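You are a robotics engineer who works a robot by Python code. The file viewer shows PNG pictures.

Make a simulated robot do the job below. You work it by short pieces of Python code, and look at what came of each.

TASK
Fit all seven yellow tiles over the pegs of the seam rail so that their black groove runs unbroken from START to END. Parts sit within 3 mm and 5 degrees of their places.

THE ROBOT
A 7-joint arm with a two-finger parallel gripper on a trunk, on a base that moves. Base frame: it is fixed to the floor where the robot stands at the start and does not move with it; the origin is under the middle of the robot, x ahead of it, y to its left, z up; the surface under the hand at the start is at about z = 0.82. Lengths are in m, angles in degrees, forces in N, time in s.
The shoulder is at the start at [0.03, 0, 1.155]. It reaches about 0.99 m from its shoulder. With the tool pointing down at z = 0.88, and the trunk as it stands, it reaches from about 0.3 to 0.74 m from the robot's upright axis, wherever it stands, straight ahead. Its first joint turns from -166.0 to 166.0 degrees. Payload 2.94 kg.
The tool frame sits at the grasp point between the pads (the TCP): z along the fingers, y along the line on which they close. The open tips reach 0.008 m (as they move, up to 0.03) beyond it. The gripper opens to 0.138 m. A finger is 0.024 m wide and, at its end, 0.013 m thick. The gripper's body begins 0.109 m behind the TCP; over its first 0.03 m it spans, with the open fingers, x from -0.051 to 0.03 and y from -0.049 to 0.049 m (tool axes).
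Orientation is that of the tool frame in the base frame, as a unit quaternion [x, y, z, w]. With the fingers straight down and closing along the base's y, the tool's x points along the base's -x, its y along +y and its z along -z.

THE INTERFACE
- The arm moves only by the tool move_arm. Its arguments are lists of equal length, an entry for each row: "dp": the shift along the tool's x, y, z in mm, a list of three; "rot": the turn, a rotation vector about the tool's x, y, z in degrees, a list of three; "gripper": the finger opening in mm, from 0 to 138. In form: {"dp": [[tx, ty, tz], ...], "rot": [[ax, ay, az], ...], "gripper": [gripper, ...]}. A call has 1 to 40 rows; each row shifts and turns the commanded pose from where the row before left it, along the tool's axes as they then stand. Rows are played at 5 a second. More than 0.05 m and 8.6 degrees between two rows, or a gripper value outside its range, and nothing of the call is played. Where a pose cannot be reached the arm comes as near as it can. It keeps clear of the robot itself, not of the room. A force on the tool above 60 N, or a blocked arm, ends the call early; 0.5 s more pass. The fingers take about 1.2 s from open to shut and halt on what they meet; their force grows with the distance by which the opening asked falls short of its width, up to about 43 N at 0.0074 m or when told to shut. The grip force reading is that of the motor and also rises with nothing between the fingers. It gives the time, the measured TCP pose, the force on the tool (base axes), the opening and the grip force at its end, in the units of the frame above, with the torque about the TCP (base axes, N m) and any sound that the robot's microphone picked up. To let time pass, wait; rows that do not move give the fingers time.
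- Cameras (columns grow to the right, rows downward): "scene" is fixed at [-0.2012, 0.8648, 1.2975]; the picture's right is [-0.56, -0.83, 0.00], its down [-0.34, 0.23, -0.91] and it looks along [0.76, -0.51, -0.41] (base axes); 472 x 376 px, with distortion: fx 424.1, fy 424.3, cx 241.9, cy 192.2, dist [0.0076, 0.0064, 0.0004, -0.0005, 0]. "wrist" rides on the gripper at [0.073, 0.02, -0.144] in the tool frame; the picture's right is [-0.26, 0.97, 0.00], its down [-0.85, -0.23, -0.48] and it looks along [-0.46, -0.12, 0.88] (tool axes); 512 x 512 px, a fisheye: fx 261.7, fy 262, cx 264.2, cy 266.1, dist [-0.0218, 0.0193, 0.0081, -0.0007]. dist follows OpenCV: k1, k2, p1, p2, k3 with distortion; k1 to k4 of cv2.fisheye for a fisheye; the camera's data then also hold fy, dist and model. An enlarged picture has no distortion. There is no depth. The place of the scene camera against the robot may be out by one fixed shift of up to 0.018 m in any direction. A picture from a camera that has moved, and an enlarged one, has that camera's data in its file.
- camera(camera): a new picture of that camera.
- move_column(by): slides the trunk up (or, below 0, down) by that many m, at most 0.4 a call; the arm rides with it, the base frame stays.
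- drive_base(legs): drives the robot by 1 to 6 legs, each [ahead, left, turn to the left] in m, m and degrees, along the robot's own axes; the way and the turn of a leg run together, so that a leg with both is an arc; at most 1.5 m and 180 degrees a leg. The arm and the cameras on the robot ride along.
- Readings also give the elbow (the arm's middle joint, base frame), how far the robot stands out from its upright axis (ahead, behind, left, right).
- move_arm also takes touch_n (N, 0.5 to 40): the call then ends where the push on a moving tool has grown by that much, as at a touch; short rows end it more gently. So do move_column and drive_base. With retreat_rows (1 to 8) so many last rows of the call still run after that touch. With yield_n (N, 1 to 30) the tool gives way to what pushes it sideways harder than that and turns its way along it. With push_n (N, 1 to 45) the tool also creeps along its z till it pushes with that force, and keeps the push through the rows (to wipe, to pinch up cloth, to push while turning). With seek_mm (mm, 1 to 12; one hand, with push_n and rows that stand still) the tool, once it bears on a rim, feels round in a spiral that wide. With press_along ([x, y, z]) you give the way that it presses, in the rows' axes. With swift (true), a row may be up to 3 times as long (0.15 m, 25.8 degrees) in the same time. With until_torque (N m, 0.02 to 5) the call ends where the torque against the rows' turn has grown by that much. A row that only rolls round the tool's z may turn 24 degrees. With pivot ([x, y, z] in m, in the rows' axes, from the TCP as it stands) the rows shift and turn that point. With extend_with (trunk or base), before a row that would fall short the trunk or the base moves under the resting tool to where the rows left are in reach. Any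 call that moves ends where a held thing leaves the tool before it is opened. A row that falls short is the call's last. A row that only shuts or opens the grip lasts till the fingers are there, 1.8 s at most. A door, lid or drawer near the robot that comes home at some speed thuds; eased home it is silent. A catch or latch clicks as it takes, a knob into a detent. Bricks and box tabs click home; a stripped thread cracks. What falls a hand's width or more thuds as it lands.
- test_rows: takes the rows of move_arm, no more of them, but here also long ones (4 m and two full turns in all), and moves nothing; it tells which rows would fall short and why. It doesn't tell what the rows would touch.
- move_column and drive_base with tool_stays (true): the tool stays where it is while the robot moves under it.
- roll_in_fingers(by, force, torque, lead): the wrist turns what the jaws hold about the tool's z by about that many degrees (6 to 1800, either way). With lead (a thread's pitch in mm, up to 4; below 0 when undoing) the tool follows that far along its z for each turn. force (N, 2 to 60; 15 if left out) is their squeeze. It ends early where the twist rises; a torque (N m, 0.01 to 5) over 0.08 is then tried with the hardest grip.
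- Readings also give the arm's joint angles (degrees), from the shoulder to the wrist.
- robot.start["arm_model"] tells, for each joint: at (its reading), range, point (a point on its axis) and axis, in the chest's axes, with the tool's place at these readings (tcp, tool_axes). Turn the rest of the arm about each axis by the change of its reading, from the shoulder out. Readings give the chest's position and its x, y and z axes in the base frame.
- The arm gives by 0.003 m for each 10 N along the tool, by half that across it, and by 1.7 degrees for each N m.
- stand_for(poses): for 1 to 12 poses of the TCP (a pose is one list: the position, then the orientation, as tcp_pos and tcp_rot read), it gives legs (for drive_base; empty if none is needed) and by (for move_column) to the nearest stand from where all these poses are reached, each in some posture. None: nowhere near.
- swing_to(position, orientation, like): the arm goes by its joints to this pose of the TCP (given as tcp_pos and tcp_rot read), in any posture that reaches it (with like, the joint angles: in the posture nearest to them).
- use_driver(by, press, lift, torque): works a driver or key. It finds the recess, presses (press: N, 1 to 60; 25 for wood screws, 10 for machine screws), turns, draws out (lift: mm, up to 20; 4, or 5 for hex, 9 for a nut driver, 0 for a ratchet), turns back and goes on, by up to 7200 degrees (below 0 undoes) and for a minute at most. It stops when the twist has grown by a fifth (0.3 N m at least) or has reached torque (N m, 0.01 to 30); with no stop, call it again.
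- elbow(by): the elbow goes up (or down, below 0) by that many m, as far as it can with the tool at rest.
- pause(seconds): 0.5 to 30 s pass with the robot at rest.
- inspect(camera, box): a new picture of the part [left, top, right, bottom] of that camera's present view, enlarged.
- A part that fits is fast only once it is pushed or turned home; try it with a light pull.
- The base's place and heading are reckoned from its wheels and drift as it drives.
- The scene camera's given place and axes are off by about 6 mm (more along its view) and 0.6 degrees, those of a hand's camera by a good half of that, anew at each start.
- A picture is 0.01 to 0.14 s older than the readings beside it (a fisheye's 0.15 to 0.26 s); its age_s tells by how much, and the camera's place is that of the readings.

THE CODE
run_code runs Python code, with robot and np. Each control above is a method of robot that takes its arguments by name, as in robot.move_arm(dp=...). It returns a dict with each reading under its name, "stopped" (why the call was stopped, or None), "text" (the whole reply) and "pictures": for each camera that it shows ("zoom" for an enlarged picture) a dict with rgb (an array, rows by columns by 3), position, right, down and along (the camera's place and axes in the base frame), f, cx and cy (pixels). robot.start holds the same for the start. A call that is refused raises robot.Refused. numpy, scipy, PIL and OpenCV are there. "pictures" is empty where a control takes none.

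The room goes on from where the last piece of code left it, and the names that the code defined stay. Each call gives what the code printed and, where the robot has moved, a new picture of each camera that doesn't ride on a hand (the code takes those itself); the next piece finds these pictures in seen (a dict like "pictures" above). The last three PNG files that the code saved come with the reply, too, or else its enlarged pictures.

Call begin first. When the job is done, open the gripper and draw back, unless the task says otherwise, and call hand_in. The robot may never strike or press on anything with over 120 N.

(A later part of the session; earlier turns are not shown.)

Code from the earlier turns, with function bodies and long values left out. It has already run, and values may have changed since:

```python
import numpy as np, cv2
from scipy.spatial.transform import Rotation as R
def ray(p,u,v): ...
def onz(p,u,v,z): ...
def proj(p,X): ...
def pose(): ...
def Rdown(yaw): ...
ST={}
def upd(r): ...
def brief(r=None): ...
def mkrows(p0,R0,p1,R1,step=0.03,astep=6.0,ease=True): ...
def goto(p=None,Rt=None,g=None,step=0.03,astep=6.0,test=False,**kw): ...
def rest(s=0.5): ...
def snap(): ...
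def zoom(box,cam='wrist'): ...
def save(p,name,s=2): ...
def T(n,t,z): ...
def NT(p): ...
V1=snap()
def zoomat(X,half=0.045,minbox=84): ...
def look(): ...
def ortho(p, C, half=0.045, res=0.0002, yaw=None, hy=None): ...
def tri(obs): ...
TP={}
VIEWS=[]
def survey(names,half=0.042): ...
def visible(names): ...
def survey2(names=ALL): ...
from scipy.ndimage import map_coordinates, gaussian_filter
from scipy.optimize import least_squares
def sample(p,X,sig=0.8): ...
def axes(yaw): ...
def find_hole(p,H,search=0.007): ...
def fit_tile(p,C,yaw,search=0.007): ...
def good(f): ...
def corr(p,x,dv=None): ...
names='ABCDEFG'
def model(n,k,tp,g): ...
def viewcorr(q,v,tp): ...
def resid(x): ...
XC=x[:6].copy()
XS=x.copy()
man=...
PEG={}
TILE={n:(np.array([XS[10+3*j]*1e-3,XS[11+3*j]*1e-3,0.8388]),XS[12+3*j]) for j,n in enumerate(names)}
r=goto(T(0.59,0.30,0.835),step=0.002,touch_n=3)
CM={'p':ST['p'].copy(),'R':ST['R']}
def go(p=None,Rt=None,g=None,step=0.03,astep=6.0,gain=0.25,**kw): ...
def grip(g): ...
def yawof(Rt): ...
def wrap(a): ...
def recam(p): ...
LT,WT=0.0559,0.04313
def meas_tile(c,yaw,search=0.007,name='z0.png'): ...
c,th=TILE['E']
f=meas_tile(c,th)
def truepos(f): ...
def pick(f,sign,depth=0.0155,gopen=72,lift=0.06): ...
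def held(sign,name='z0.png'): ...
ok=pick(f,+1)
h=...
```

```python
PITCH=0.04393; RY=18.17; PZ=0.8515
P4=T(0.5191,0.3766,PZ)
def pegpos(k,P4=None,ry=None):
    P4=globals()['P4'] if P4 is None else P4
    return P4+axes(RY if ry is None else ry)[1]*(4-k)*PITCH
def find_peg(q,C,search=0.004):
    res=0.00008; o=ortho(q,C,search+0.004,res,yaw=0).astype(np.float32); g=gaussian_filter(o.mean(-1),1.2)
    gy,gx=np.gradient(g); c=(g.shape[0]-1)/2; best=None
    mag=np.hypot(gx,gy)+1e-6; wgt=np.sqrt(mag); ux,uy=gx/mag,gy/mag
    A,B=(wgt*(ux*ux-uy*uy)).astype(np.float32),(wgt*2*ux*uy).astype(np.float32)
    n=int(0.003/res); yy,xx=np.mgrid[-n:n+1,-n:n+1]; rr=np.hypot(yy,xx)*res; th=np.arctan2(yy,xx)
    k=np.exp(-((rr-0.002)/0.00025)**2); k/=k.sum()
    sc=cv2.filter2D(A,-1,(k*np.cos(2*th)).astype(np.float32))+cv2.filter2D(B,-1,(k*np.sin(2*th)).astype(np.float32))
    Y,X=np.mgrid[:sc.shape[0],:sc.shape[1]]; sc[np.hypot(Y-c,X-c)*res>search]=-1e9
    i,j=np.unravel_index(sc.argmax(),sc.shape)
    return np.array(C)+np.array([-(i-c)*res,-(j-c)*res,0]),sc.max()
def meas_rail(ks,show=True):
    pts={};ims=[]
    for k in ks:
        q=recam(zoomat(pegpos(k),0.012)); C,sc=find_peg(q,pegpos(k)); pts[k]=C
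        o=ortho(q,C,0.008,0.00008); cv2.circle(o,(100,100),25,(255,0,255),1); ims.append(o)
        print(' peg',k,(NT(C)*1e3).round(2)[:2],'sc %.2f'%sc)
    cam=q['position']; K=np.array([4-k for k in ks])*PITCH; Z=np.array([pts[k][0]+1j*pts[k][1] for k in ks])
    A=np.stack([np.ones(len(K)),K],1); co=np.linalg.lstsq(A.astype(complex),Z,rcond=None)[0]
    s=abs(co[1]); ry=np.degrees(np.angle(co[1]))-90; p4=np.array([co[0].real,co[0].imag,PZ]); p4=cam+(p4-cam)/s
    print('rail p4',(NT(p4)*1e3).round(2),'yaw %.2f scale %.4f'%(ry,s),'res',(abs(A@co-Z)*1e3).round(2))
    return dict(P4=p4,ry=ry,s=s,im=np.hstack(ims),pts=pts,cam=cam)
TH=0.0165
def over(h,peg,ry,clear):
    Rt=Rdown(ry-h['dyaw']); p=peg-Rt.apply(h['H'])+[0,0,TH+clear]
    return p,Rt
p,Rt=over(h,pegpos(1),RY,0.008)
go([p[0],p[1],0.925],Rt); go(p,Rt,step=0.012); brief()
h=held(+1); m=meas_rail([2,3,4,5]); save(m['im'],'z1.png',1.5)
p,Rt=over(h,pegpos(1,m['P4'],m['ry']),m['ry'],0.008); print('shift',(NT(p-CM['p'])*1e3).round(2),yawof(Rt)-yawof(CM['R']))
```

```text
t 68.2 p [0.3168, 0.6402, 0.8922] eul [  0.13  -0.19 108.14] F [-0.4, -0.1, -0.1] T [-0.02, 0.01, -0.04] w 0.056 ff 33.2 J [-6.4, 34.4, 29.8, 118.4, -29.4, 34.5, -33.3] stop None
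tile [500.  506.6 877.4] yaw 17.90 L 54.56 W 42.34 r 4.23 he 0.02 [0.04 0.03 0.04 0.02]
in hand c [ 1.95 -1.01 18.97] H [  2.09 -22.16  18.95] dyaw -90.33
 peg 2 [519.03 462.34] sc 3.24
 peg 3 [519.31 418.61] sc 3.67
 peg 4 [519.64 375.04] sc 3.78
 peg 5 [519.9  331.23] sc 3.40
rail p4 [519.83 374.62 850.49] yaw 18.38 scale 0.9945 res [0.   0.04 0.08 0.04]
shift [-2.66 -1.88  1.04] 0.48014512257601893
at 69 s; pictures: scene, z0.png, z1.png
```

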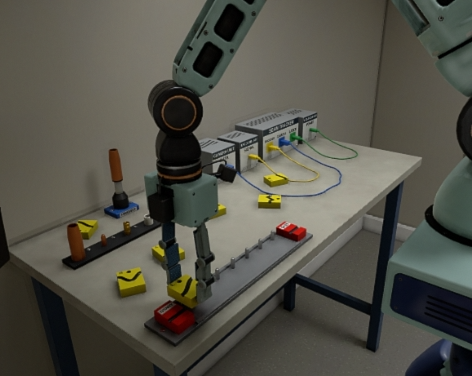

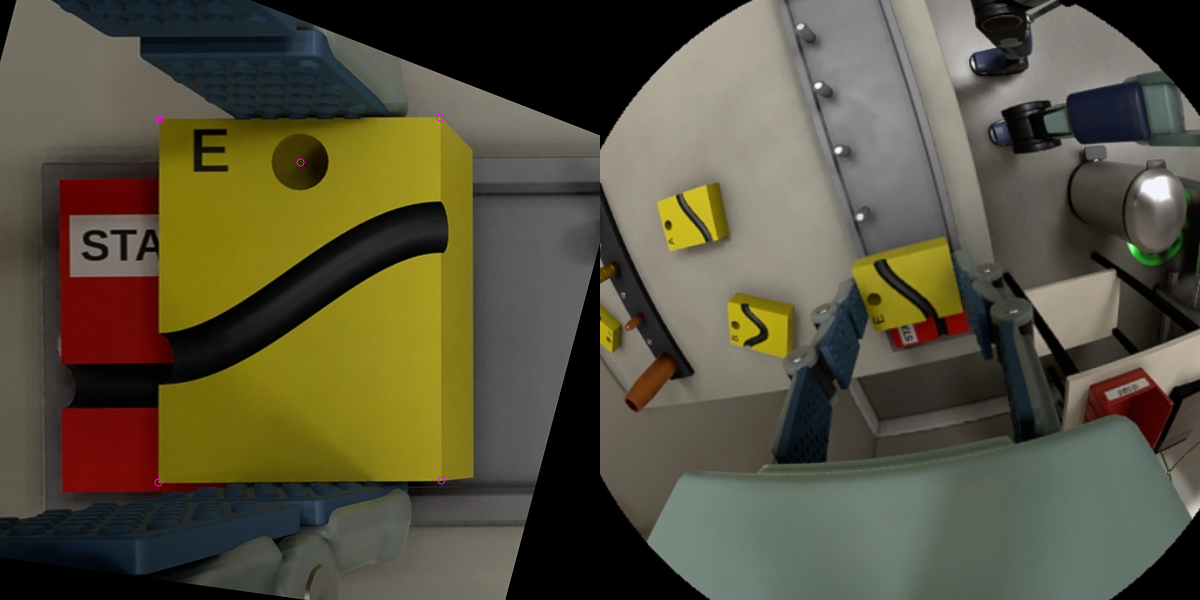

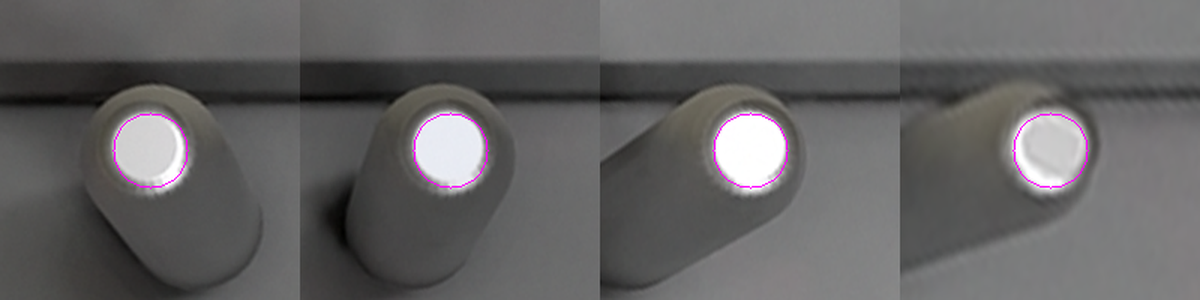

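```python
def camtool(p):
    M=np.stack([p['right'],p['down'],p['along']],1)
    return p['tR'].inv().apply(p['position']-p['tp'])*1e3, p['tR'].inv()*R.from_matrix(M)
R0=camtool(VIEWS[0]['full'])[1]
for d in VIEWS:
    ks=list(d)
    for k in ks[:3]:
        a,b=camtool(d[k]); print(k,a.round(1),np.degrees((b*R0.inv()).as_rotvec()).round(2),d[k]['position'],end=' | ')
    print()
for i in range(3):
    r=robot.camera(camera='wrist'); print(r['text'], r['pictures']['wrist']['position'],r['pictures']['wrist']['along'], r.get('tcp_pos'))
    rest(); brief()
```

```text
full [  72.    17.5 -144.6] [0. 0. 0.] [0.3717 0.6327 1.1235] | A [  72.    17.5 -144.6] [0. 0. 0.] [0.3717 0.6327 1.1235] | B [  72.    17.5 -144.6] [0. 0. 0.] [0.3717 0.6327 1.1235] | 
full [  73.    17.2 -145.9] [-0.03  0.02  0.2 ] [0.4045 0.4648 1.1261] | A [  73.    17.2 -145.9] [-0.03  0.02  0.2 ] [0.4045 0.4648 1.1261] | N [  73.    17.2 -145.9] [-0.03  0.02  0.2 ] [0.4045 0.4648 1.1261] | 
full [  72.4   19.4 -143.5] [ 0.13  0.29 -0.09] [0.4917 0.2515 1.1225] | D [  72.4   19.4 -143.5] [ 0.13  0.29 -0.09] [0.4917 0.2515 1.1225] | E [  72.4   19.4 -143.5] [ 0.13  0.29 -0.09] [0.4917 0.2515 1.1225] | 
full [  73.9   19.5 -145.8] [-0.06  0.1   0.02] [0.484  0.2277 1.0867] | D [  73.9   19.5 -145.8] [-0.06  0.1   0.02] [0.484  0.2277 1.0867] | E [  73.9   19.5 -145.8] [-0.06  0.1   0.02] [0.484  0.2277 1.0867] | 
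full [  71.8   19.  -144.1] [0.02 0.09 0.09] [0.4263 0.3766 1.0739] | A [  71.8   19.  -144.1] [0.02 0.09 0.09] [0.4263 0.3766 1.0739] | F [  71.8   19.  -144.1] [0.02 0.09 0.09] [0.4263 0.3766 1.0739] | 
full [  74.9   18.6 -143.9] [-0.11  0.06  0.1 ] [0.3933 0.533  1.073 ] | A [  74.9   18.6 -143.9] [-0.11  0.06  0.1 ] [0.3933 0.533  1.073 ] | B [  74.9   18.6 -143.9] [-0.11  0.06  0.1 ] [0.3933 0.533  1.073 ] | 
full [  72.4   20.  -145. ] [0.1  0.07 0.14] [0.3421 0.5956 1.0773] | A [  72.4   20.  -145. ] [0.1  0.07 0.14] [0.3421 0.5956 1.0773] | B [  72.4   20.  -145. ] [0.1  0.07 0.14] [0.3421 0.5956 1.0773] | 
full [  71.3   20.7 -144.2] [-0.1   0.11  0.  ] [0.3929 0.6659 1.074 ] | A [  71.3   20.7 -144.2] [-0.1   0.11  0.  ] [0.3929 0.6659 1.074 ] | B [  71.3   20.7 -144.2] [-0.1   0.11  0.  ] [0.3929 0.6659 1.074 ] | 
full [  71.7   20.1 -144. ] [-0.17  0.09  0.05] [0.4229 0.5095 1.0723] | A [  71.7   20.1 -144. ] [-0.17  0.09  0.05] [0.4229 0.5095 1.0723] | E [  71.7   20.1 -144. ] [-0.17  0.09  0.05] [0.4229 0.5095 1.0723] | 
full [  73.    20.  -144.8] [-0.17  0.21  0.02] [0.4884 0.3395 1.0852] | D [  73.    20.  -144.8] [-0.17  0.21  0.02] [0.4884 0.3395 1.0852] | E [  73.    20.  -144.8] [-0.17  0.21  0.02] [0.4884 0.3395 1.0852] | 
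taken [0.3224 0.5627 1.0351] [-0.0257  0.4761 -0.879 ] None
t 69.2 p [0.3165, 0.6401, 0.8923] eul [  0.13  -0.19 108.14] F [0.16, -0.04, -0.77] T [-0.02, -0.01, 0.0] w 0.056 ff 32.8 J [-6.4, 34.4, 29.8, 118.4, -29.5, 34.5, -33.3] stop None
taken [0.3224 0.5627 1.0351] [-0.0256  0.4762 -0.8789] None
t 69.7 p [0.3165, 0.6401, 0.8922] eul [  0.13  -0.19 108.14] F [0.0, -0.44, -0.28] T [-0.03, 0.0, -0.04] w 0.056 ff 32.9 J [-6.4, 34.4, 29.8, 118.4, -29.5, 34.5, -33.3] stop None
taken [0.3224 0.5627 1.0351] [-0.0256  0.4761 -0.8789] None
t 70.2 p [0.3165, 0.6401, 0.8922] eul [  0.13  -0.19 108.14] F [0.17, -0.22, -0.74] T [0.0, 0.02, 0.01] w 0.056 ff 32.5 J [-6.4, 34.4, 29.8, 118.4, -29.5, 34.5, -33.3] stop None
at 70 s; pictures: scene
```

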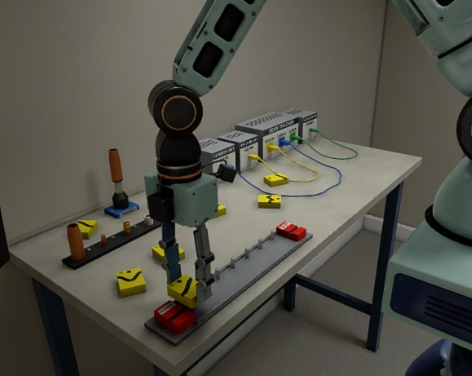

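```python
allp=[d['full'] for d in VIEWS]+[V1]
HR_=R.concatenate([camtool(p)[1] for p in allp]).mean()
HP_=np.array([0.0728,0.0196,-0.1443])
Mh=HR_.as_matrix(); HP=HP_+Mh@XC[:3]*1e-3; HM=Mh@R.from_rotvec(np.radians(XC[3:])).as_matrix()
print(HP,HM)
def recam(p):
    q=dict(p); q['position']=CM['p']+CM['R'].apply(HP); M=CM['R'].as_matrix()@HM
    q['right'],q['down'],q['along']=M.T
    return q
h=held(+1,None); m=meas_rail([2,3,4,5])
p,Rt=over(h,pegpos(1,m['P4'],m['ry']),m['ry'],0.008); print('shift',(NT(p-CM['p'])*1e3).round(2),yawof(Rt)-yawof(CM['R']))
print((CM['R']*R.from_quat([0,1,0,0]).inv()).as_euler('xyz',degrees=True))
go(p,Rt,gain=0)
h=held(+1); m=meas_rail([2,3,4,5])
p,Rt=over(h,pegpos(1,m['P4'],m['ry']),m['ry'],0.008); print('shift',(NT(p-CM['p'])*1e3).round(2),yawof(Rt)-yawof(CM['R'])); brief()
z=zoom([135,245,235,345],'scene'); save(z,'z1.png')
```

```text
[ 0.07094337  0.02010455 -0.14350189] [[-2.63579113e-01 -8.47347207e-01 -4.61008418e-01]
 [ 9.64637407e-01 -2.31109028e-01 -1.26741033e-01]
 [ 8.50453321e-04 -4.78112254e-01  8.78298326e-01]]
tile [499.  509.6 877.4] yaw 17.76 L 55.00 W 42.73 r 4.26 he 0.02 [0.04 0.03 0.03 0.02]
in hand c [-0.46  0.14 17.61] H [ -0.26 -21.01  17.59] dyaw -90.48
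 peg 2 [517.95 464.96] sc 3.12
 peg 3 [518.23 420.98] sc 3.79
 peg 4 [518.41 377.2 ] sc 3.79
 peg 5 [518.62 333.25] sc 3.33
rail p4 [518.45 377.1  851.34] yaw 18.29 scale 0.9991 res [0.04 0.07 0.05 0.02]
shift [-2.64 -1.75  0.53] 0.5281183141779593
[ 3.35714083e-02 -4.64065182e-02  1.08234535e+02]
tile [496.4 507.8 877.9] yaw 18.29 L 54.95 W 42.66 r 4.26 he 0.02 [0.05 0.03 0.02 0.02]
in hand c [-0.51  0.1  17.8 ] H [ -0.32 -21.06  17.8 ] dyaw -90.47
 peg 2 [517.22 465.03] sc 3.15
 peg 3 [517.4 421. ] sc 3.75
 peg 4 [517.58 377.22] sc 3.81
 peg 5 [517.81 333.6 ] sc 3.34
rail p4 [517.71 377.14 850.98] yaw 18.26 scale 0.9972 res [0.11 0.12 0.09 0.1 ]
shift [-0.71 -0.   -0.15] -0.033947675811731415
t 71.8 p [0.316, 0.6377, 0.8906] eul [ -0.36   0.31 108.64] F [0.01, -0.01, 0.03] T [0.0, -0.02, -0.01] w 0.056 ff 33.6 J [-6.9, 34.0, 29.5, 119.0, -30.0, 34.2, -32.9] stop None
at 72 s; pictures: scene, z0.png, z1.png
```

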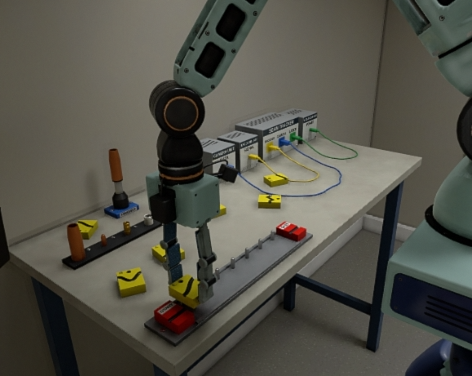

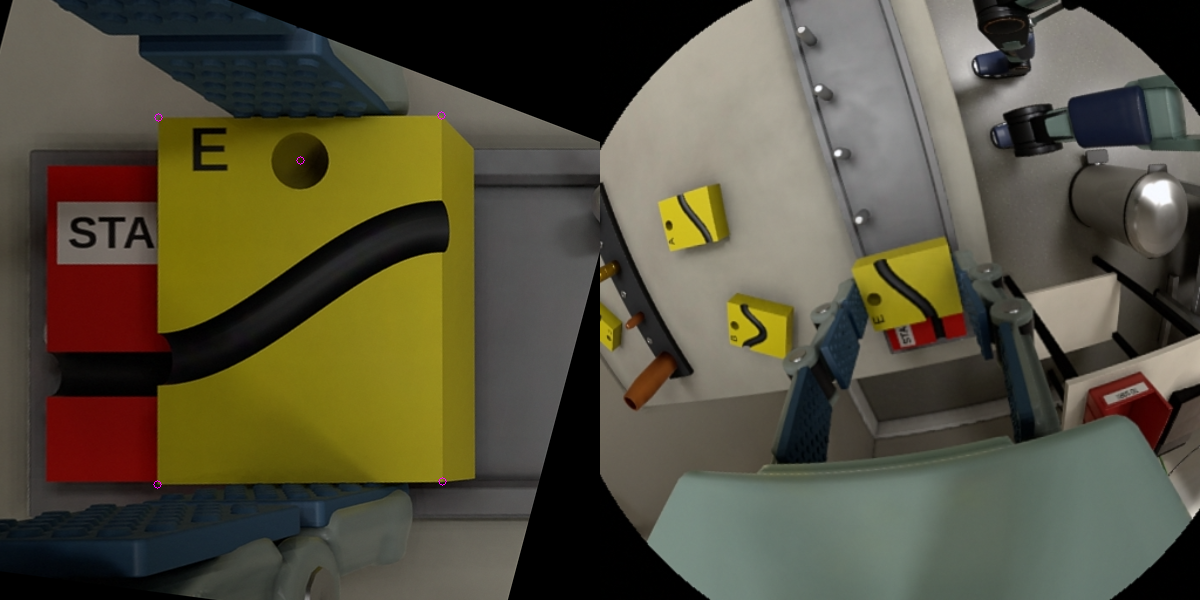

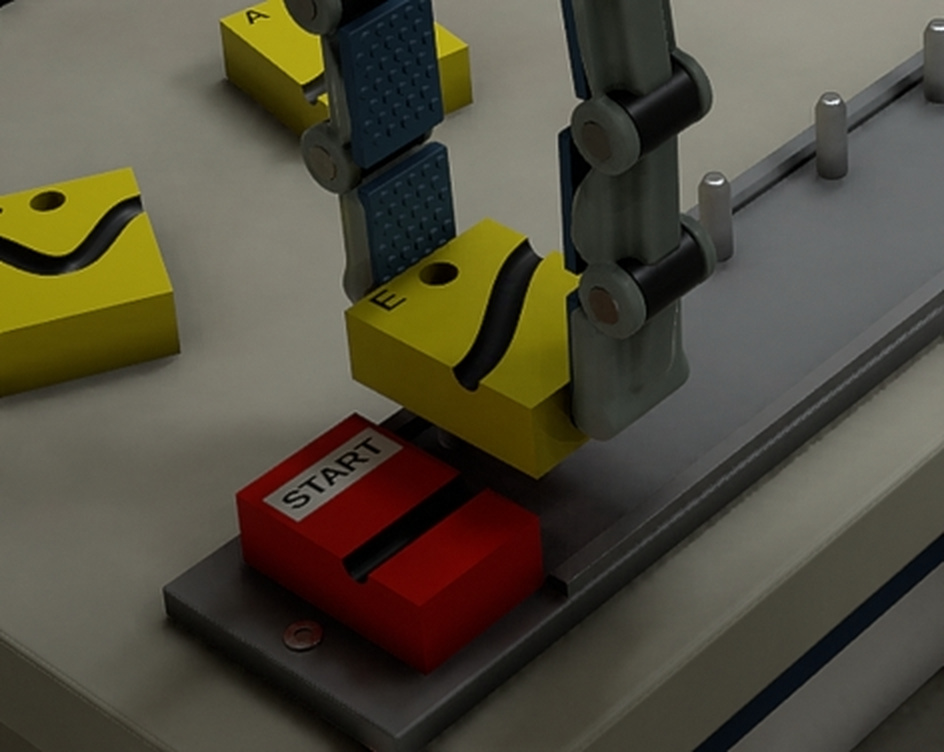

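```python
ST['hz']=0.0177
def align(k,ks,sign,clear,bias=(0,0),tol=0.00025,n=3,move=True):
    for it in range(n):
        h=held(sign,'z0.png'); m=meas_rail(ks)
        a,l=axes(m['ry']); peg=pegpos(k,m['P4'],m['ry'])+a*bias[0]+l*bias[1]
        p,Rt=over(h,peg,m['ry'],0); d=p-CM['p']; dy=wrap(yawof(Rt)-yawof(CM['R'])); cl=-d[2]
        print('>> err n,t',(NT(d)*1e3).round(2)[:2],'yaw %.2f'%dy,'bottom above peg top %.1f'%(cl*1e3))
        if not move or (np.hypot(d[0],d[1])<tol and abs(dy)<0.25): break
        go([p[0],p[1],CM['p'][2] if clear is None else p[2]+clear],Rt,gain=0,step=0.005)
    return h,m,cl
def down(d,touch=4,step=0.002):
    r=go(CM['p']-[0,0,d],gain=0,step=step,touch_n=touch); s=r['stopped']; brief(r); rest(); brief(); return s
h,m,cl=align(1,[2,3,4,5],+1,0.002)
s=down(cl+0.004)
h,m,cl=align(1,[2,3,4,5],+1,None,move=False)
```

```text
tile [496.7 508.8 875.7] yaw 18.31 L 55.75 W 43.28 r 4.32 he 0.02 [0.05 0.03 0.03 0.02]
in hand c [-0.48  0.12 17.69] H [ -0.29 -21.03  17.69] dyaw -90.45
 peg 2 [517.39 465.06] sc 3.06
 peg 3 [517.55 420.95] sc 3.76
 peg 4 [517.73 377.17] sc 3.67
 peg 5 [517.86 333.49] sc 3.32
rail p4 [517.79 377.13 851.15] yaw 18.21 scale 0.9981 res [0.12 0.14 0.08 0.1 ]
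>> err n,t [-0.49  0.04] yaw -0.10 bottom above peg top 8.1
tile [496.2 508.9 869.6] yaw 18.18 L 55.73 W 43.28 r 4.32 he 0.02 [0.03 0.02 0.   0.02]
in hand c [-0.5   0.09 17.74] H [ -0.3  -21.05  17.74] dyaw -90.48
 peg 2 [516.38 464.8 ] sc 3.13
 peg 3 [516.56 421.02] sc 3.71
 peg 4 [516.56 377.47] sc 3.68
 peg 5 [516.71 334.12] sc 3.32
rail p4 [516.94 377.06 849.97] yaw 18.13 scale 0.9915 res [0.11 0.12 0.11 0.11]
>> err n,t [-0.69 -0.06] yaw -0.04 bottom above peg top 3.1
tile [495.5 508.8 868.5] yaw 18.15 L 55.77 W 43.31 r 4.32 he 0.02 [0.03 0.04 0.01 0.02]
in hand c [-0.47  0.14 17.62] H [ -0.28 -21.    17.62] dyaw -90.46
 peg 2 [516.34 463.88] sc 2.99
 peg 3 [516.37 420.16] sc 3.77
 peg 4 [516.39 376.68] sc 3.76
 peg 5 [516.54 333.33] sc 3.36
rail p4 [516.83 376.18 849.79] yaw 18.08 scale 0.9905 res [0.1  0.11 0.09 0.1 ]
>> err n,t [ 0.04 -0.84] yaw -0.07 bottom above peg top 2.3
t 76.1 p [0.3151, 0.6364, 0.8793] eul [ -0.36   0.31 108.64] F [0.3, 0.6, -1.1] T [0.02, 0.0, 0.01] w 0.056 ff 32.9 J [-8.0, 35.3, 28.2, 119.2, -31.2, 32.7, -31.8] stop None
t 76.6 p [0.3151, 0.6364, 0.8792] eul [ -0.36   0.31 108.64] F [0.29, 0.24, 0.1] T [0.03, -0.01, 0.02] w 0.056 ff 33.1 J [-8.0, 35.4, 28.2, 119.1, -31.2, 32.7, -31.8] stop None
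tile [495.5 508.  861.9] yaw 18.07 L 55.75 W 43.29 r 4.32 he 0.03 [0.06 0.02 0.03 0.02]
in hand c [-0.49  0.12 17.69] H [ -0.31 -21.02  17.69] dyaw -90.48
 peg 2 [516.57 463.56] sc 3.10
 peg 3 [516.57 420.01] sc 3.74
 peg 4 [516.59 376.78] sc 3.69
 peg 5 [516.57 333.66] sc 3.32
rail p4 [517.17 375.98 848.97] yaw 18.00 scale 0.9854 res [0.12 0.14 0.08 0.1 ]
>> err n,t [ 0.52 -0.2 ] yaw -0.07 bottom above peg top -3.5
at 77 s; pictures: scene, z0.png
```

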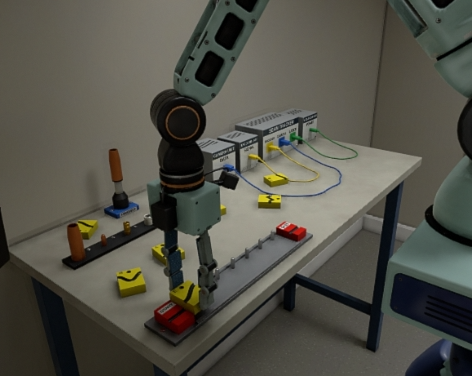

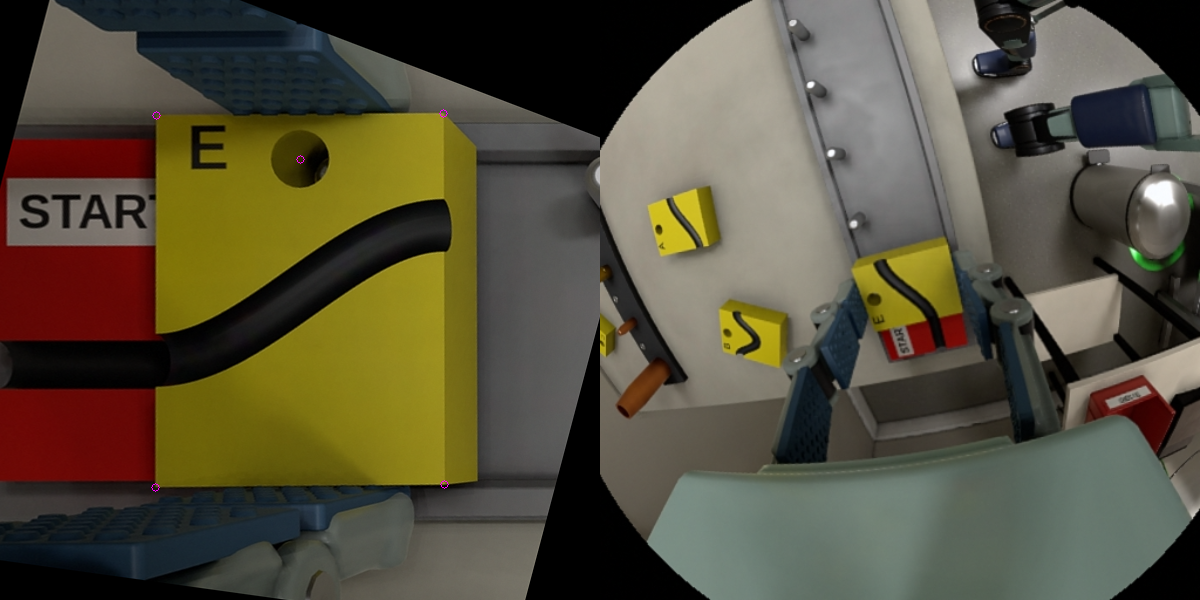

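```python
s=down(0.023,touch=5)
h,m,cl=align(1,[2,3,4,5],+1,None,move=False)
z=zoom([135,265,225,345],'scene'); save(z,'z1.png')
```

```text
STOPPED stopped in row 11: the force on the tool changed by as much as was asked; the commanded pose now lies on the row's line, as far along as the tool got
t 79.7 p [0.316, 0.637, 0.8644] eul [ -0.55   0.17 108.71] F [-1.1, 0.2, 0.5] T [0.05, 0.02, 0.02] w 0.056 ff 33.2 J [-9.3, 37.0, 26.4, 119.5, -32.9, 30.3, -30.5] stop stopped in row 11: the force on the tool changed by as much as was asked; the commanded pose now lies on the row's line, as far along as the tool got
t 80.7 p [0.3163, 0.6371, 0.8647] eul [ 7.0000e-02 -9.0000e-02  1.0864e+02] F [0.09, 0.37, 0.91] T [0.01, -0.04, 0.04] w 0.056 ff 33.0 J [-8.6, 37.3, 27.0, 118.9, -32.3, 31.0, -31.3] stop None
tile [495.5 508.  847. ] yaw 18.07 L 55.81 W 43.33 r 4.41 he 0.05 [0.04 0.02 0.   0.02]
in hand c [-0.46  0.15 17.52] H [ -0.34 -21.02  17.52] dyaw -90.47
 peg 2 [516.21 464.26] sc 2.96
 peg 3 [516.31 420.76] sc 3.67
 peg 4 [516.31 377.46] sc 3.73
 peg 5 [516.33 334.24] sc 3.15
rail p4 [516.86 376.71 849.35] yaw 18.05 scale 0.9865 res [0.08 0.1  0.05 0.06]
>> err n,t [0.1  0.48] yaw -0.03 bottom above peg top -18.7
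at 81 s; pictures: scene, z0.png, z1.png
```

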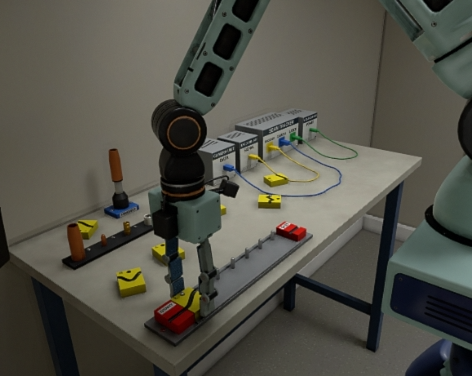

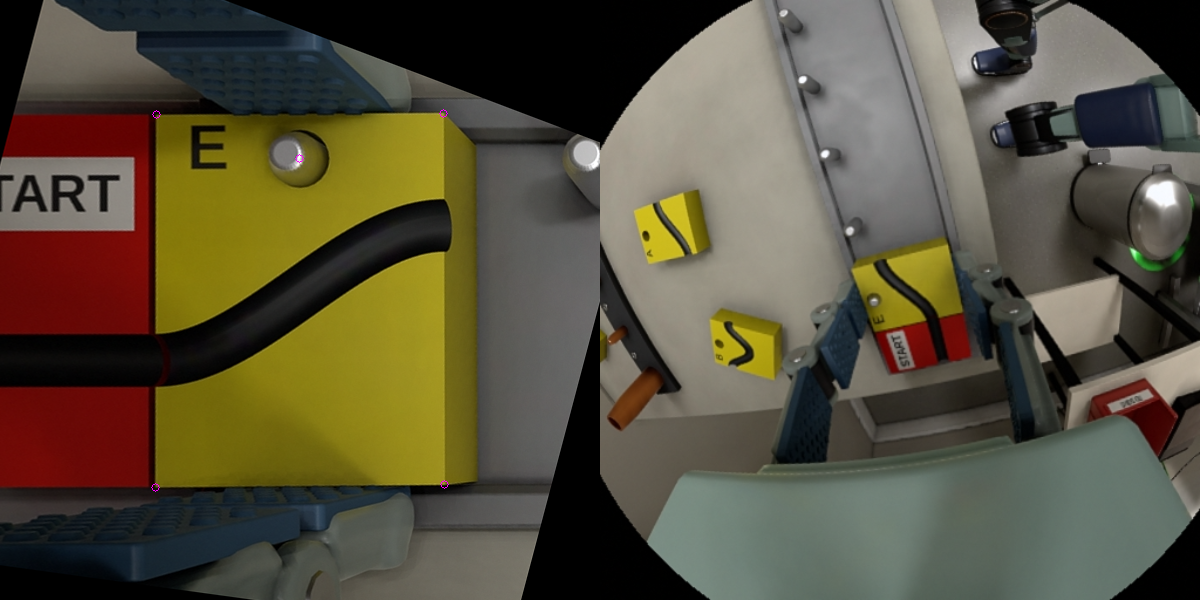

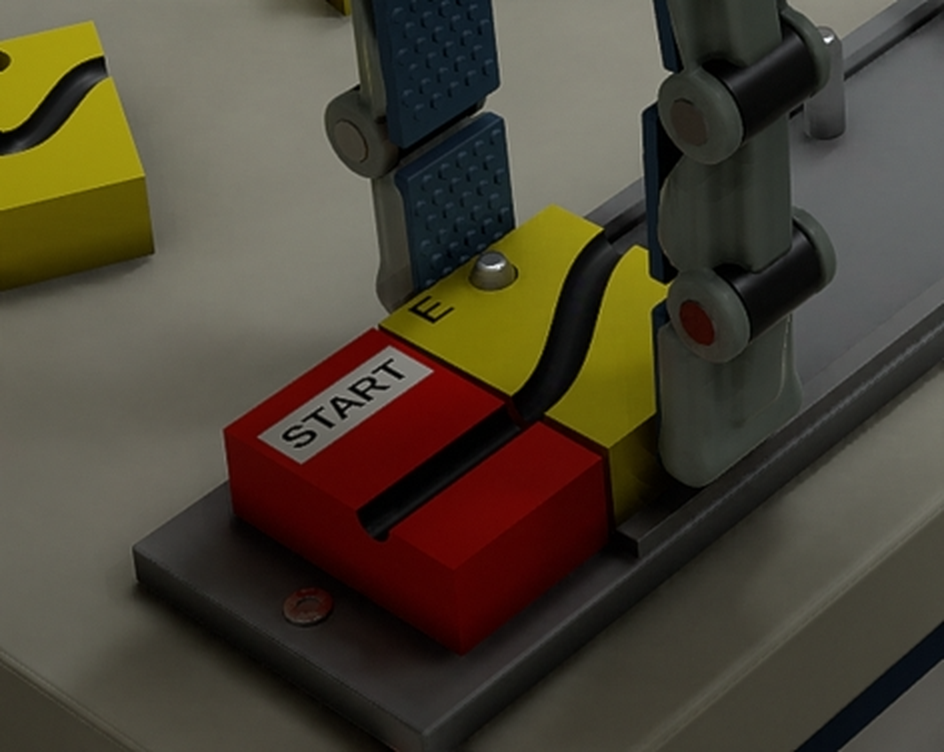

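```python
def release():
    grip(60); grip(70); go(CM['p']+[0,0,0.02],gain=0,step=0.008); go(CM['p']+[0,0,0.045],g=80); brief()
def hover(n,sign,z=0.89,zt=0.925):
    c,th=TILE[n]
    if CM['p'][2]<zt-0.003: go([CM['p'][0],CM['p'][1],zt])
    y0=yawof(CM['R']); y1=th+90*sign
    y0=(y0+160)%360-160; y1=(y1+160)%360-160
    if abs(y1-y0)>150: go([(c[0]+CM['p'][0])/2,(c[1]+CM['p'][1])/2,zt],Rdown((y0+y1)/2),g=80)
    go([c[0],c[1],zt],Rdown(y1),g=80); go([c[0],c[1],z],step=0.015); brief()
    return meas_tile(c,th)
release()
f=hover('B',+1)
z=zoom([135,265,225,345],'scene'); save(z,'z1.png')
```

```text
t 84.7 p [0.3156, 0.6379, 0.9312] eul [ 7.0000e-02 -9.0000e-02  1.0864e+02] F [-0.7, -0.1, 0.3] T [0.0, 0.02, 0.02] w 0.0799 ff 0.6 J [-3.4, 29.3, 33.5, 118.5, -25.4, 39.2, -36.9] stop None
t 87.8 p [0.4426, 0.6983, 0.8899] eul [-9.000e-02  7.000e-02  7.929e+01] F [-0.3, 1.1, -0.4] T [-0.03, 0.01, 0.0] w 0.0799 ff 0.2 J [-10.3, 47.2, 22.2, 89.9, -22.5, 47.3, -19.6] stop None
tile [634.  526.1 838.8] yaw -10.97 L 55.97 W 43.29 r 4.34 he 0.02 [0.02 0.03 0.02 0.03]
at 88 s; pictures: scene, z0.png, z1.png
```

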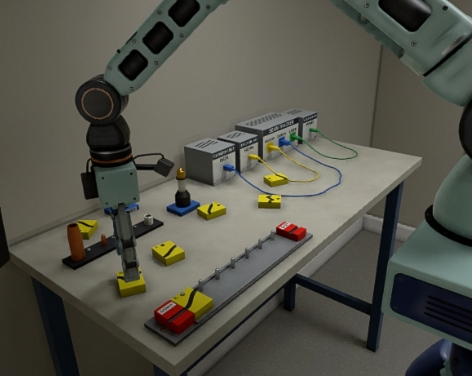

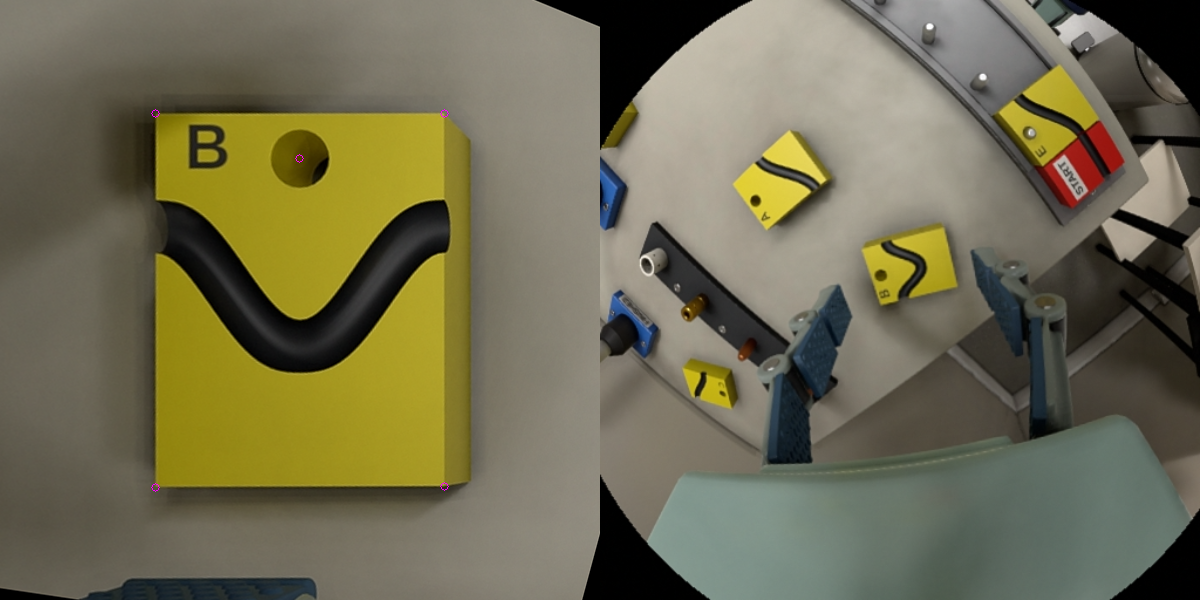

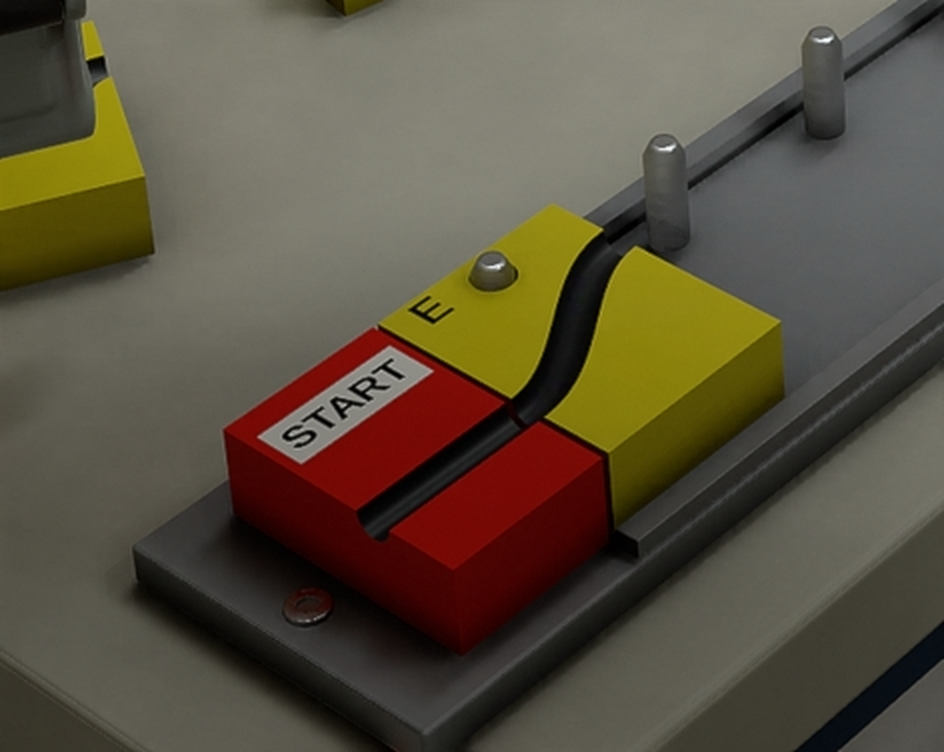

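```python
def carry(h,k,zt=0.925):
    p,Rt=over(h,pegpos(k),RY,0.006)
    if CM['p'][2]<zt-0.015: go([CM['p'][0],CM['p'][1],zt])
    go([p[0],p[1],zt],Rt); go(p,Rt,step=0.012); brief()
ok=pick(f,+1,depth=0.017)
if ok:
    h=held(+1); carry(h,2)
    h,m,cl=align(2,[3,4,5,6],+1,0.002,bias=(0,-0.0001),tol=0.0004)
```

```text
top [633.9 526.  839.2]
t 90.6 p [0.4417, 0.6946, 0.8559] eul [-0.27  0.22 78.8 ] F [0.6, 0.0, 0.0] T [0.0, -0.01, 0.01] w 0.072 ff 0.1 J [-11.2, 50.2, 20.6, 90.6, -23.6, 43.5, -18.3] stop None
t 92.5 p [0.4415, 0.695, 0.8563] eul [-0.27  0.22 78.8 ] F [0.29, 0.15, 0.04] T [0.01, -0.02, 0.01] w 0.056 ff 33.0 J [-11.2, 50.2, 20.6, 90.6, -23.5, 43.5, -18.3] stop None
t 94.4 p [0.4407, 0.6965, 0.9151] eul [-0.27  0.22 78.8 ] F [-0.7, 0.0, -0.8] T [0.0, 0.0, -0.02] w 0.056 ff 33.0 J [-9.9, 44.2, 22.8, 90.3, -21.1, 49.7, -20.0] stop None
tile [634.6 527.5 898.5] yaw -10.79 L 55.93 W 43.33 r 4.34 he 0.02 [0.04 0.05 0.05 0.03]
in hand c [-1.48  0.15 17.33] H [ -1.58 -20.99  17.33] dyaw -89.82
t 98.1 p [0.3291, 0.5935, 0.891] eul [-7.0000e-02  9.0000e-02  1.0782e+02] F [0.3, -0.1, -0.1] T [0.0, -0.03, 0.03] w 0.056 ff 33.2 J [-0.4, 31.8, 29.7, 123.5, -29.9, 31.8, -37.1] stop None
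tile [497.4 464.4 873.5] yaw 18.18 L 55.87 W 43.28 r 4.34 he 0.01 [0.03 0.04 0.03 0.02]
in hand c [-1.48  0.1  17.5 ] H [ -1.55 -21.03  17.51] dyaw -89.77
 peg 3 [519.04 420.63] sc 3.24
 peg 4 [519.35 377.23] sc 3.76
 peg 5 [519.6  333.94] sc 3.80
 peg 6 [519.88 290.72] sc 3.35
rail p4 [519.94 377.07 848.85] yaw 18.36 scale 0.9858 res [0.05 0.05 0.04 0.04]
>> err n,t [0.86 0.38] yaw 0.19 bottom above peg top 8.4
tile [498.2 464.9 867.2] yaw 18.36 L 55.93 W 43.37 r 4.34 he 0.01 [0.03 0.03 0.04 0.02]
in hand c [-1.47  0.17 17.26] H [ -1.54 -20.96  17.26] dyaw -89.77
 peg 3 [517.51 420.04] sc 3.26
 peg 4 [517.88 376.87] sc 3.78
 peg 5 [518.23 333.88] sc 3.73
 peg 6 [518.69 290.94] sc 3.48
rail p4 [518.71 376.63 847.81] yaw 18.52 scale 0.9795 res [0.06 0.08 0.05 0.06]
>> err n,t [-1.39 -0.49] yaw 0.16 bottom above peg top 3.3
tile [496.8 464.4 865.9] yaw 18.51 L 55.94 W 43.38 r 4.34 he 0.01 [0.04 0.03 0.03 0.02]
in hand c [-1.44  0.18 17.23] H [ -1.51 -20.96  17.23] dyaw -89.78
 peg 3 [517.45 420.64] sc 3.21
 peg 4 [517.68 377.53] sc 3.74
 peg 5 [517.72 334.63] sc 3.80
 peg 6 [517.95 291.77] sc 3.44
rail p4 [518.54 377.3  847.51] yaw 18.20 scale 0.9778 res [0.08 0.11 0.06 0.06]
>> err n,t [0.31 0.81] yaw -0.30 bottom above peg top 2.3
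at 101 s; pictures: scene, z0.png
```

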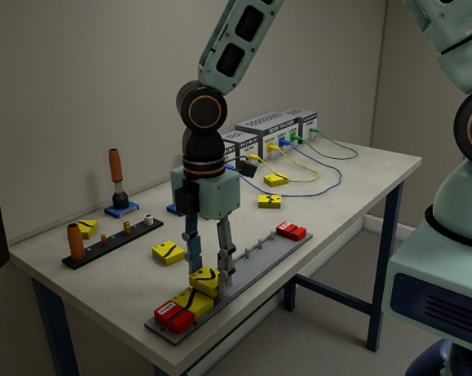

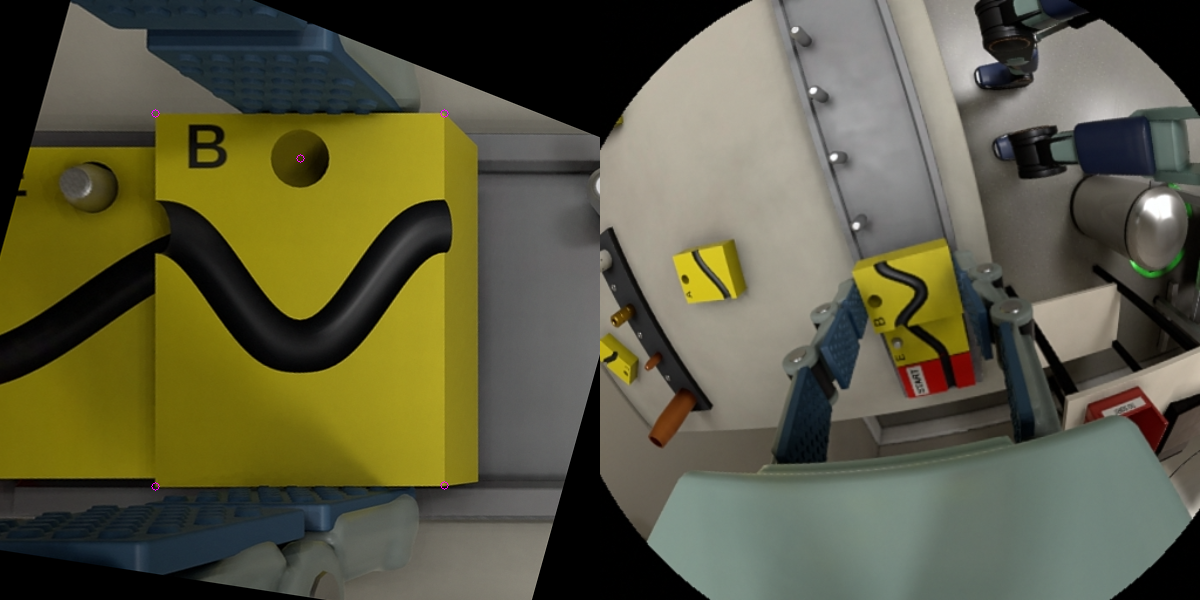

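```python
def meas_rail(ks,show=True):
    pts={};ims=[];dirs={}
    cam=CM['p']+CM['R'].apply(HP)
    for k in ks:
        C0=pegpos(k); C0[2]=PZ-0.002
        q=recam(zoomat(C0,0.012)); C,sc=find_peg(q,C0); pts[k]=C; d=C-cam; dirs[k]=d/d[2]
        o=ortho(q,C,0.008,0.00008); cv2.circle(o,(100,100),25,(255,0,255),1); ims.append(o)
    def pk(x,k):
        a,l=axes(x[3]); return x[:3]*1e-3+(l*np.cos(np.radians(x[4]))+np.array([0,0,np.sin(np.radians(x[4]))]))*(4-k)*PITCH
    def res(x):
        out=[]
        for k in ks:
            d=pk(x,k)-cam; out+=list((d/d[2]-dirs[k])[:2]*180/0.06)
        return np.array(out+[x[4]/0.7,(x[2]-PZ*1e3)/4,(x[3]-RY)/0.6])
    s=least_squares(res,list(P4*1e3)+[RY,0],loss='soft_l1',f_scale=2); x=s.x
    print('rail p4',NT(x[:3]).round(2),'yaw %.2f pitch %.2f'%(x[3],x[4]),'res',(np.hypot(*s.fun[:-3].reshape(-1,2).T)*0.06).round(2))
    return dict(pk=lambda k:pk(x,k),ry=x[3],pitch=x[4],im=np.hstack(ims),cam=cam)
def align(k,ks,sign,clear,bias=(0,0),tol=0.0004,n=3,move=True,kp=0.7):
    for it in range(n+1):
        h=held(sign,'z0.png'); m=meas_rail(ks)
        a,l=axes(m['ry']); peg=m['pk'](k)+a*bias[0]+l*bias[1]
        p,Rt=over(h,peg,m['ry'],0); d=p-CM['p']; dy=wrap(yawof(Rt)-yawof(CM['R'])); cl=-d[2]
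        e=peg-(CM['p']+CM['R'].apply(h['H']))
        print('>> hole err n,t',(NT(e)*1e3).round(2)[:2],'yaw %.2f'%dy,'bottom above peg top %.1f'%(cl*1e3))
        if not move or it==n or (np.hypot(e[0],e[1])<tol and abs(dy)<0.35 and (clear is None or abs(cl-clear)<0.003)): break
        kk=1.0 if np.hypot(d[0],d[1])>0.0015 else kp
        go([CM['p'][0]+kk*d[0],CM['p'][1]+kk*d[1],CM['p'][2] if (clear is None or abs(cl-clear)<0.002) else p[2]+clear],Rdown(yawof(CM['R'])+kk*dy),gain=0,step=0.005)
    return h,m,cl
h,m,cl=align(2,[1,3,4,5,6],+1,None,move=False); save(m['im'],'z1.png',1.2); brief(); print(CM['p'])
```

```text
tile [497.2 465.2 865.5] yaw 18.22 L 55.91 W 43.33 r 4.34 he 0.01 [0.04 0.03 0.03 0.02]
in hand c [-1.47  0.15 17.36] H [ -1.53 -20.99  17.36] dyaw -89.77
rail p4 [519.15 378.09 848.8 ] yaw 18.35 pitch 0.49 res [0.12 0.18 0.1  0.08 0.06]
>> hole err n,t [0.36 0.86] yaw 0.12 bottom above peg top -0.2
t 101.9 p [0.3287, 0.5928, 0.884] eul [  0.     0.   107.82] F [0.52, -0.16, -0.07] T [0.02, 0.02, 0.01] w 0.056 ff 33.5 J [-1.1, 32.7, 28.8, 123.4, -30.8, 30.8, -36.5] stop None
[0.32968299 0.59452507 0.88323826]
at 102 s; pictures: scene, z0.png, z1.png
```

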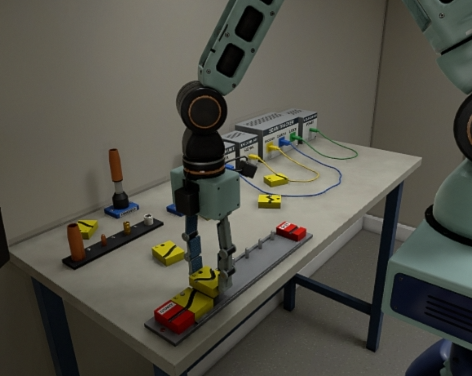

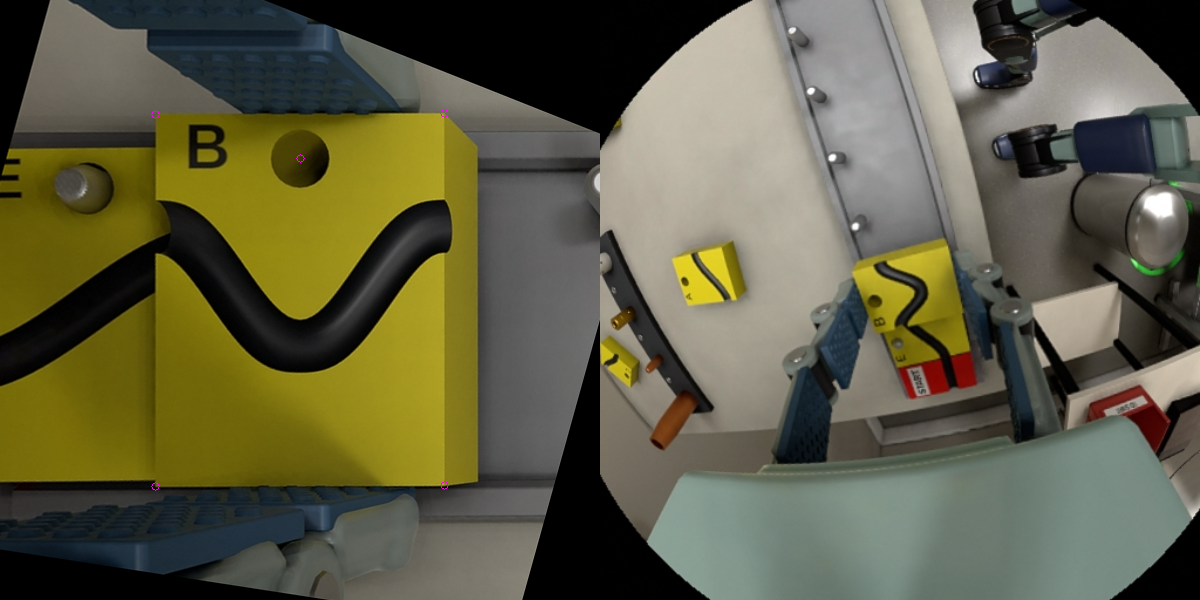

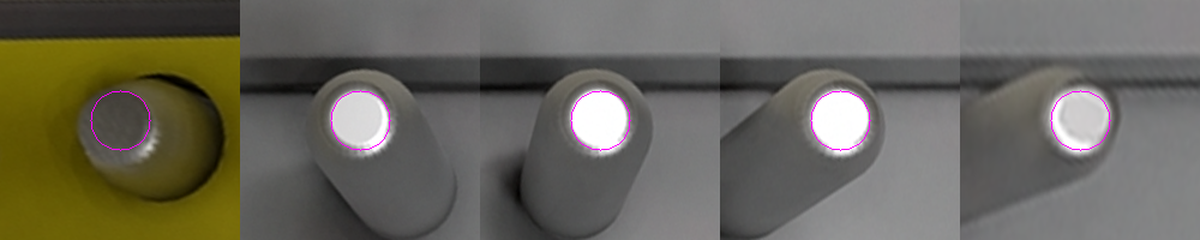

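```python
s=down(0.003)
h,m,cl=align(2,[1,3,4,5,6],+1,None,move=False)
if not s:
    s=down(0.022,touch=5)
    h,m,cl=align(2,[1,3,4,5,6],+1,None,move=False)
z=zoom([150,260,240,340],'scene'); save(z,'z1.png')
```

```text
t 102.7 p [0.3296, 0.5936, 0.8814] eul [  0.     0.   107.82] F [-0.1, 0.1, -0.1] T [0.01, 0.01, 0.01] w 0.056 ff 33.4 J [-1.4, 33.0, 28.5, 123.4, -31.1, 30.5, -36.3] stop None
t 103.2 p [0.3296, 0.5936, 0.8814] eul [  0.     0.   107.82] F [0.32, 0.23, -0.39] T [0.02, 0.05, -0.03] w 0.056 ff 33.5 J [-1.4, 33.0, 28.5, 123.4, -31.1, 30.5, -36.3] stop None
tile [497.2 465.1 862.5] yaw 18.21 L 55.86 W 43.29 r 4.33 he 0.02 [0.03 0.03 0.03 0.02]
in hand c [-1.49  0.1  17.51] H [ -1.57 -21.04  17.51] dyaw -89.78
rail p4 [518.97 377.72 848.49] yaw 18.31 pitch 0.51 res [0.18 0.27 0.12 0.08 0.17]
>> hole err n,t [0.2  0.46] yaw 0.10 bottom above peg top -3.0
STOPPED stopped in row 12: the force on the tool changed by as much as was asked; the commanded pose now lies on the row's line, as far along as the tool got
t 106.6 p [0.3296, 0.595, 0.8644] eul [-1.6000e-01  3.0000e-02  1.0782e+02] F [0.1, -0.2, -0.1] T [-0.02, -0.02, 0.0] w 0.056 ff 33.7 J [-3.4, 35.3, 26.3, 123.2, -33.0, 28.3, -34.5] stop stopped in row 12: the force on the tool changed by as much as was asked; the commanded pose now lies on the row's line, as far along as the tool got
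t 107.6 p [0.3296, 0.5951, 0.8645] eul [-1.6000e-01  3.0000e-02  1.0782e+02] F [0.0, -0.16, 0.11] T [0.02, 0.0, -0.01] w 0.056 ff 33.3 J [-3.4, 35.3, 26.3, 123.2, -33.0, 28.3, -34.5] stop None
tile [497.2 465.1 846.8] yaw 18.21 L 55.92 W 43.22 r 4.42 he 0.02 [0.04 0.05 0.03 0.02]
in hand c [-1.47  0.13 17.52] H [ -1.62 -21.01  17.52] dyaw -89.78
rail p4 [518.48 377.04 850.14] yaw 18.65 pitch 0.66 res [0.16 0.29 0.14 0.07 0.11]
>> hole err n,t [-0.79 -0.28] yaw 0.43 bottom above peg top -20.7
at 108 s; pictures: scene, z0.png, z1.png
```

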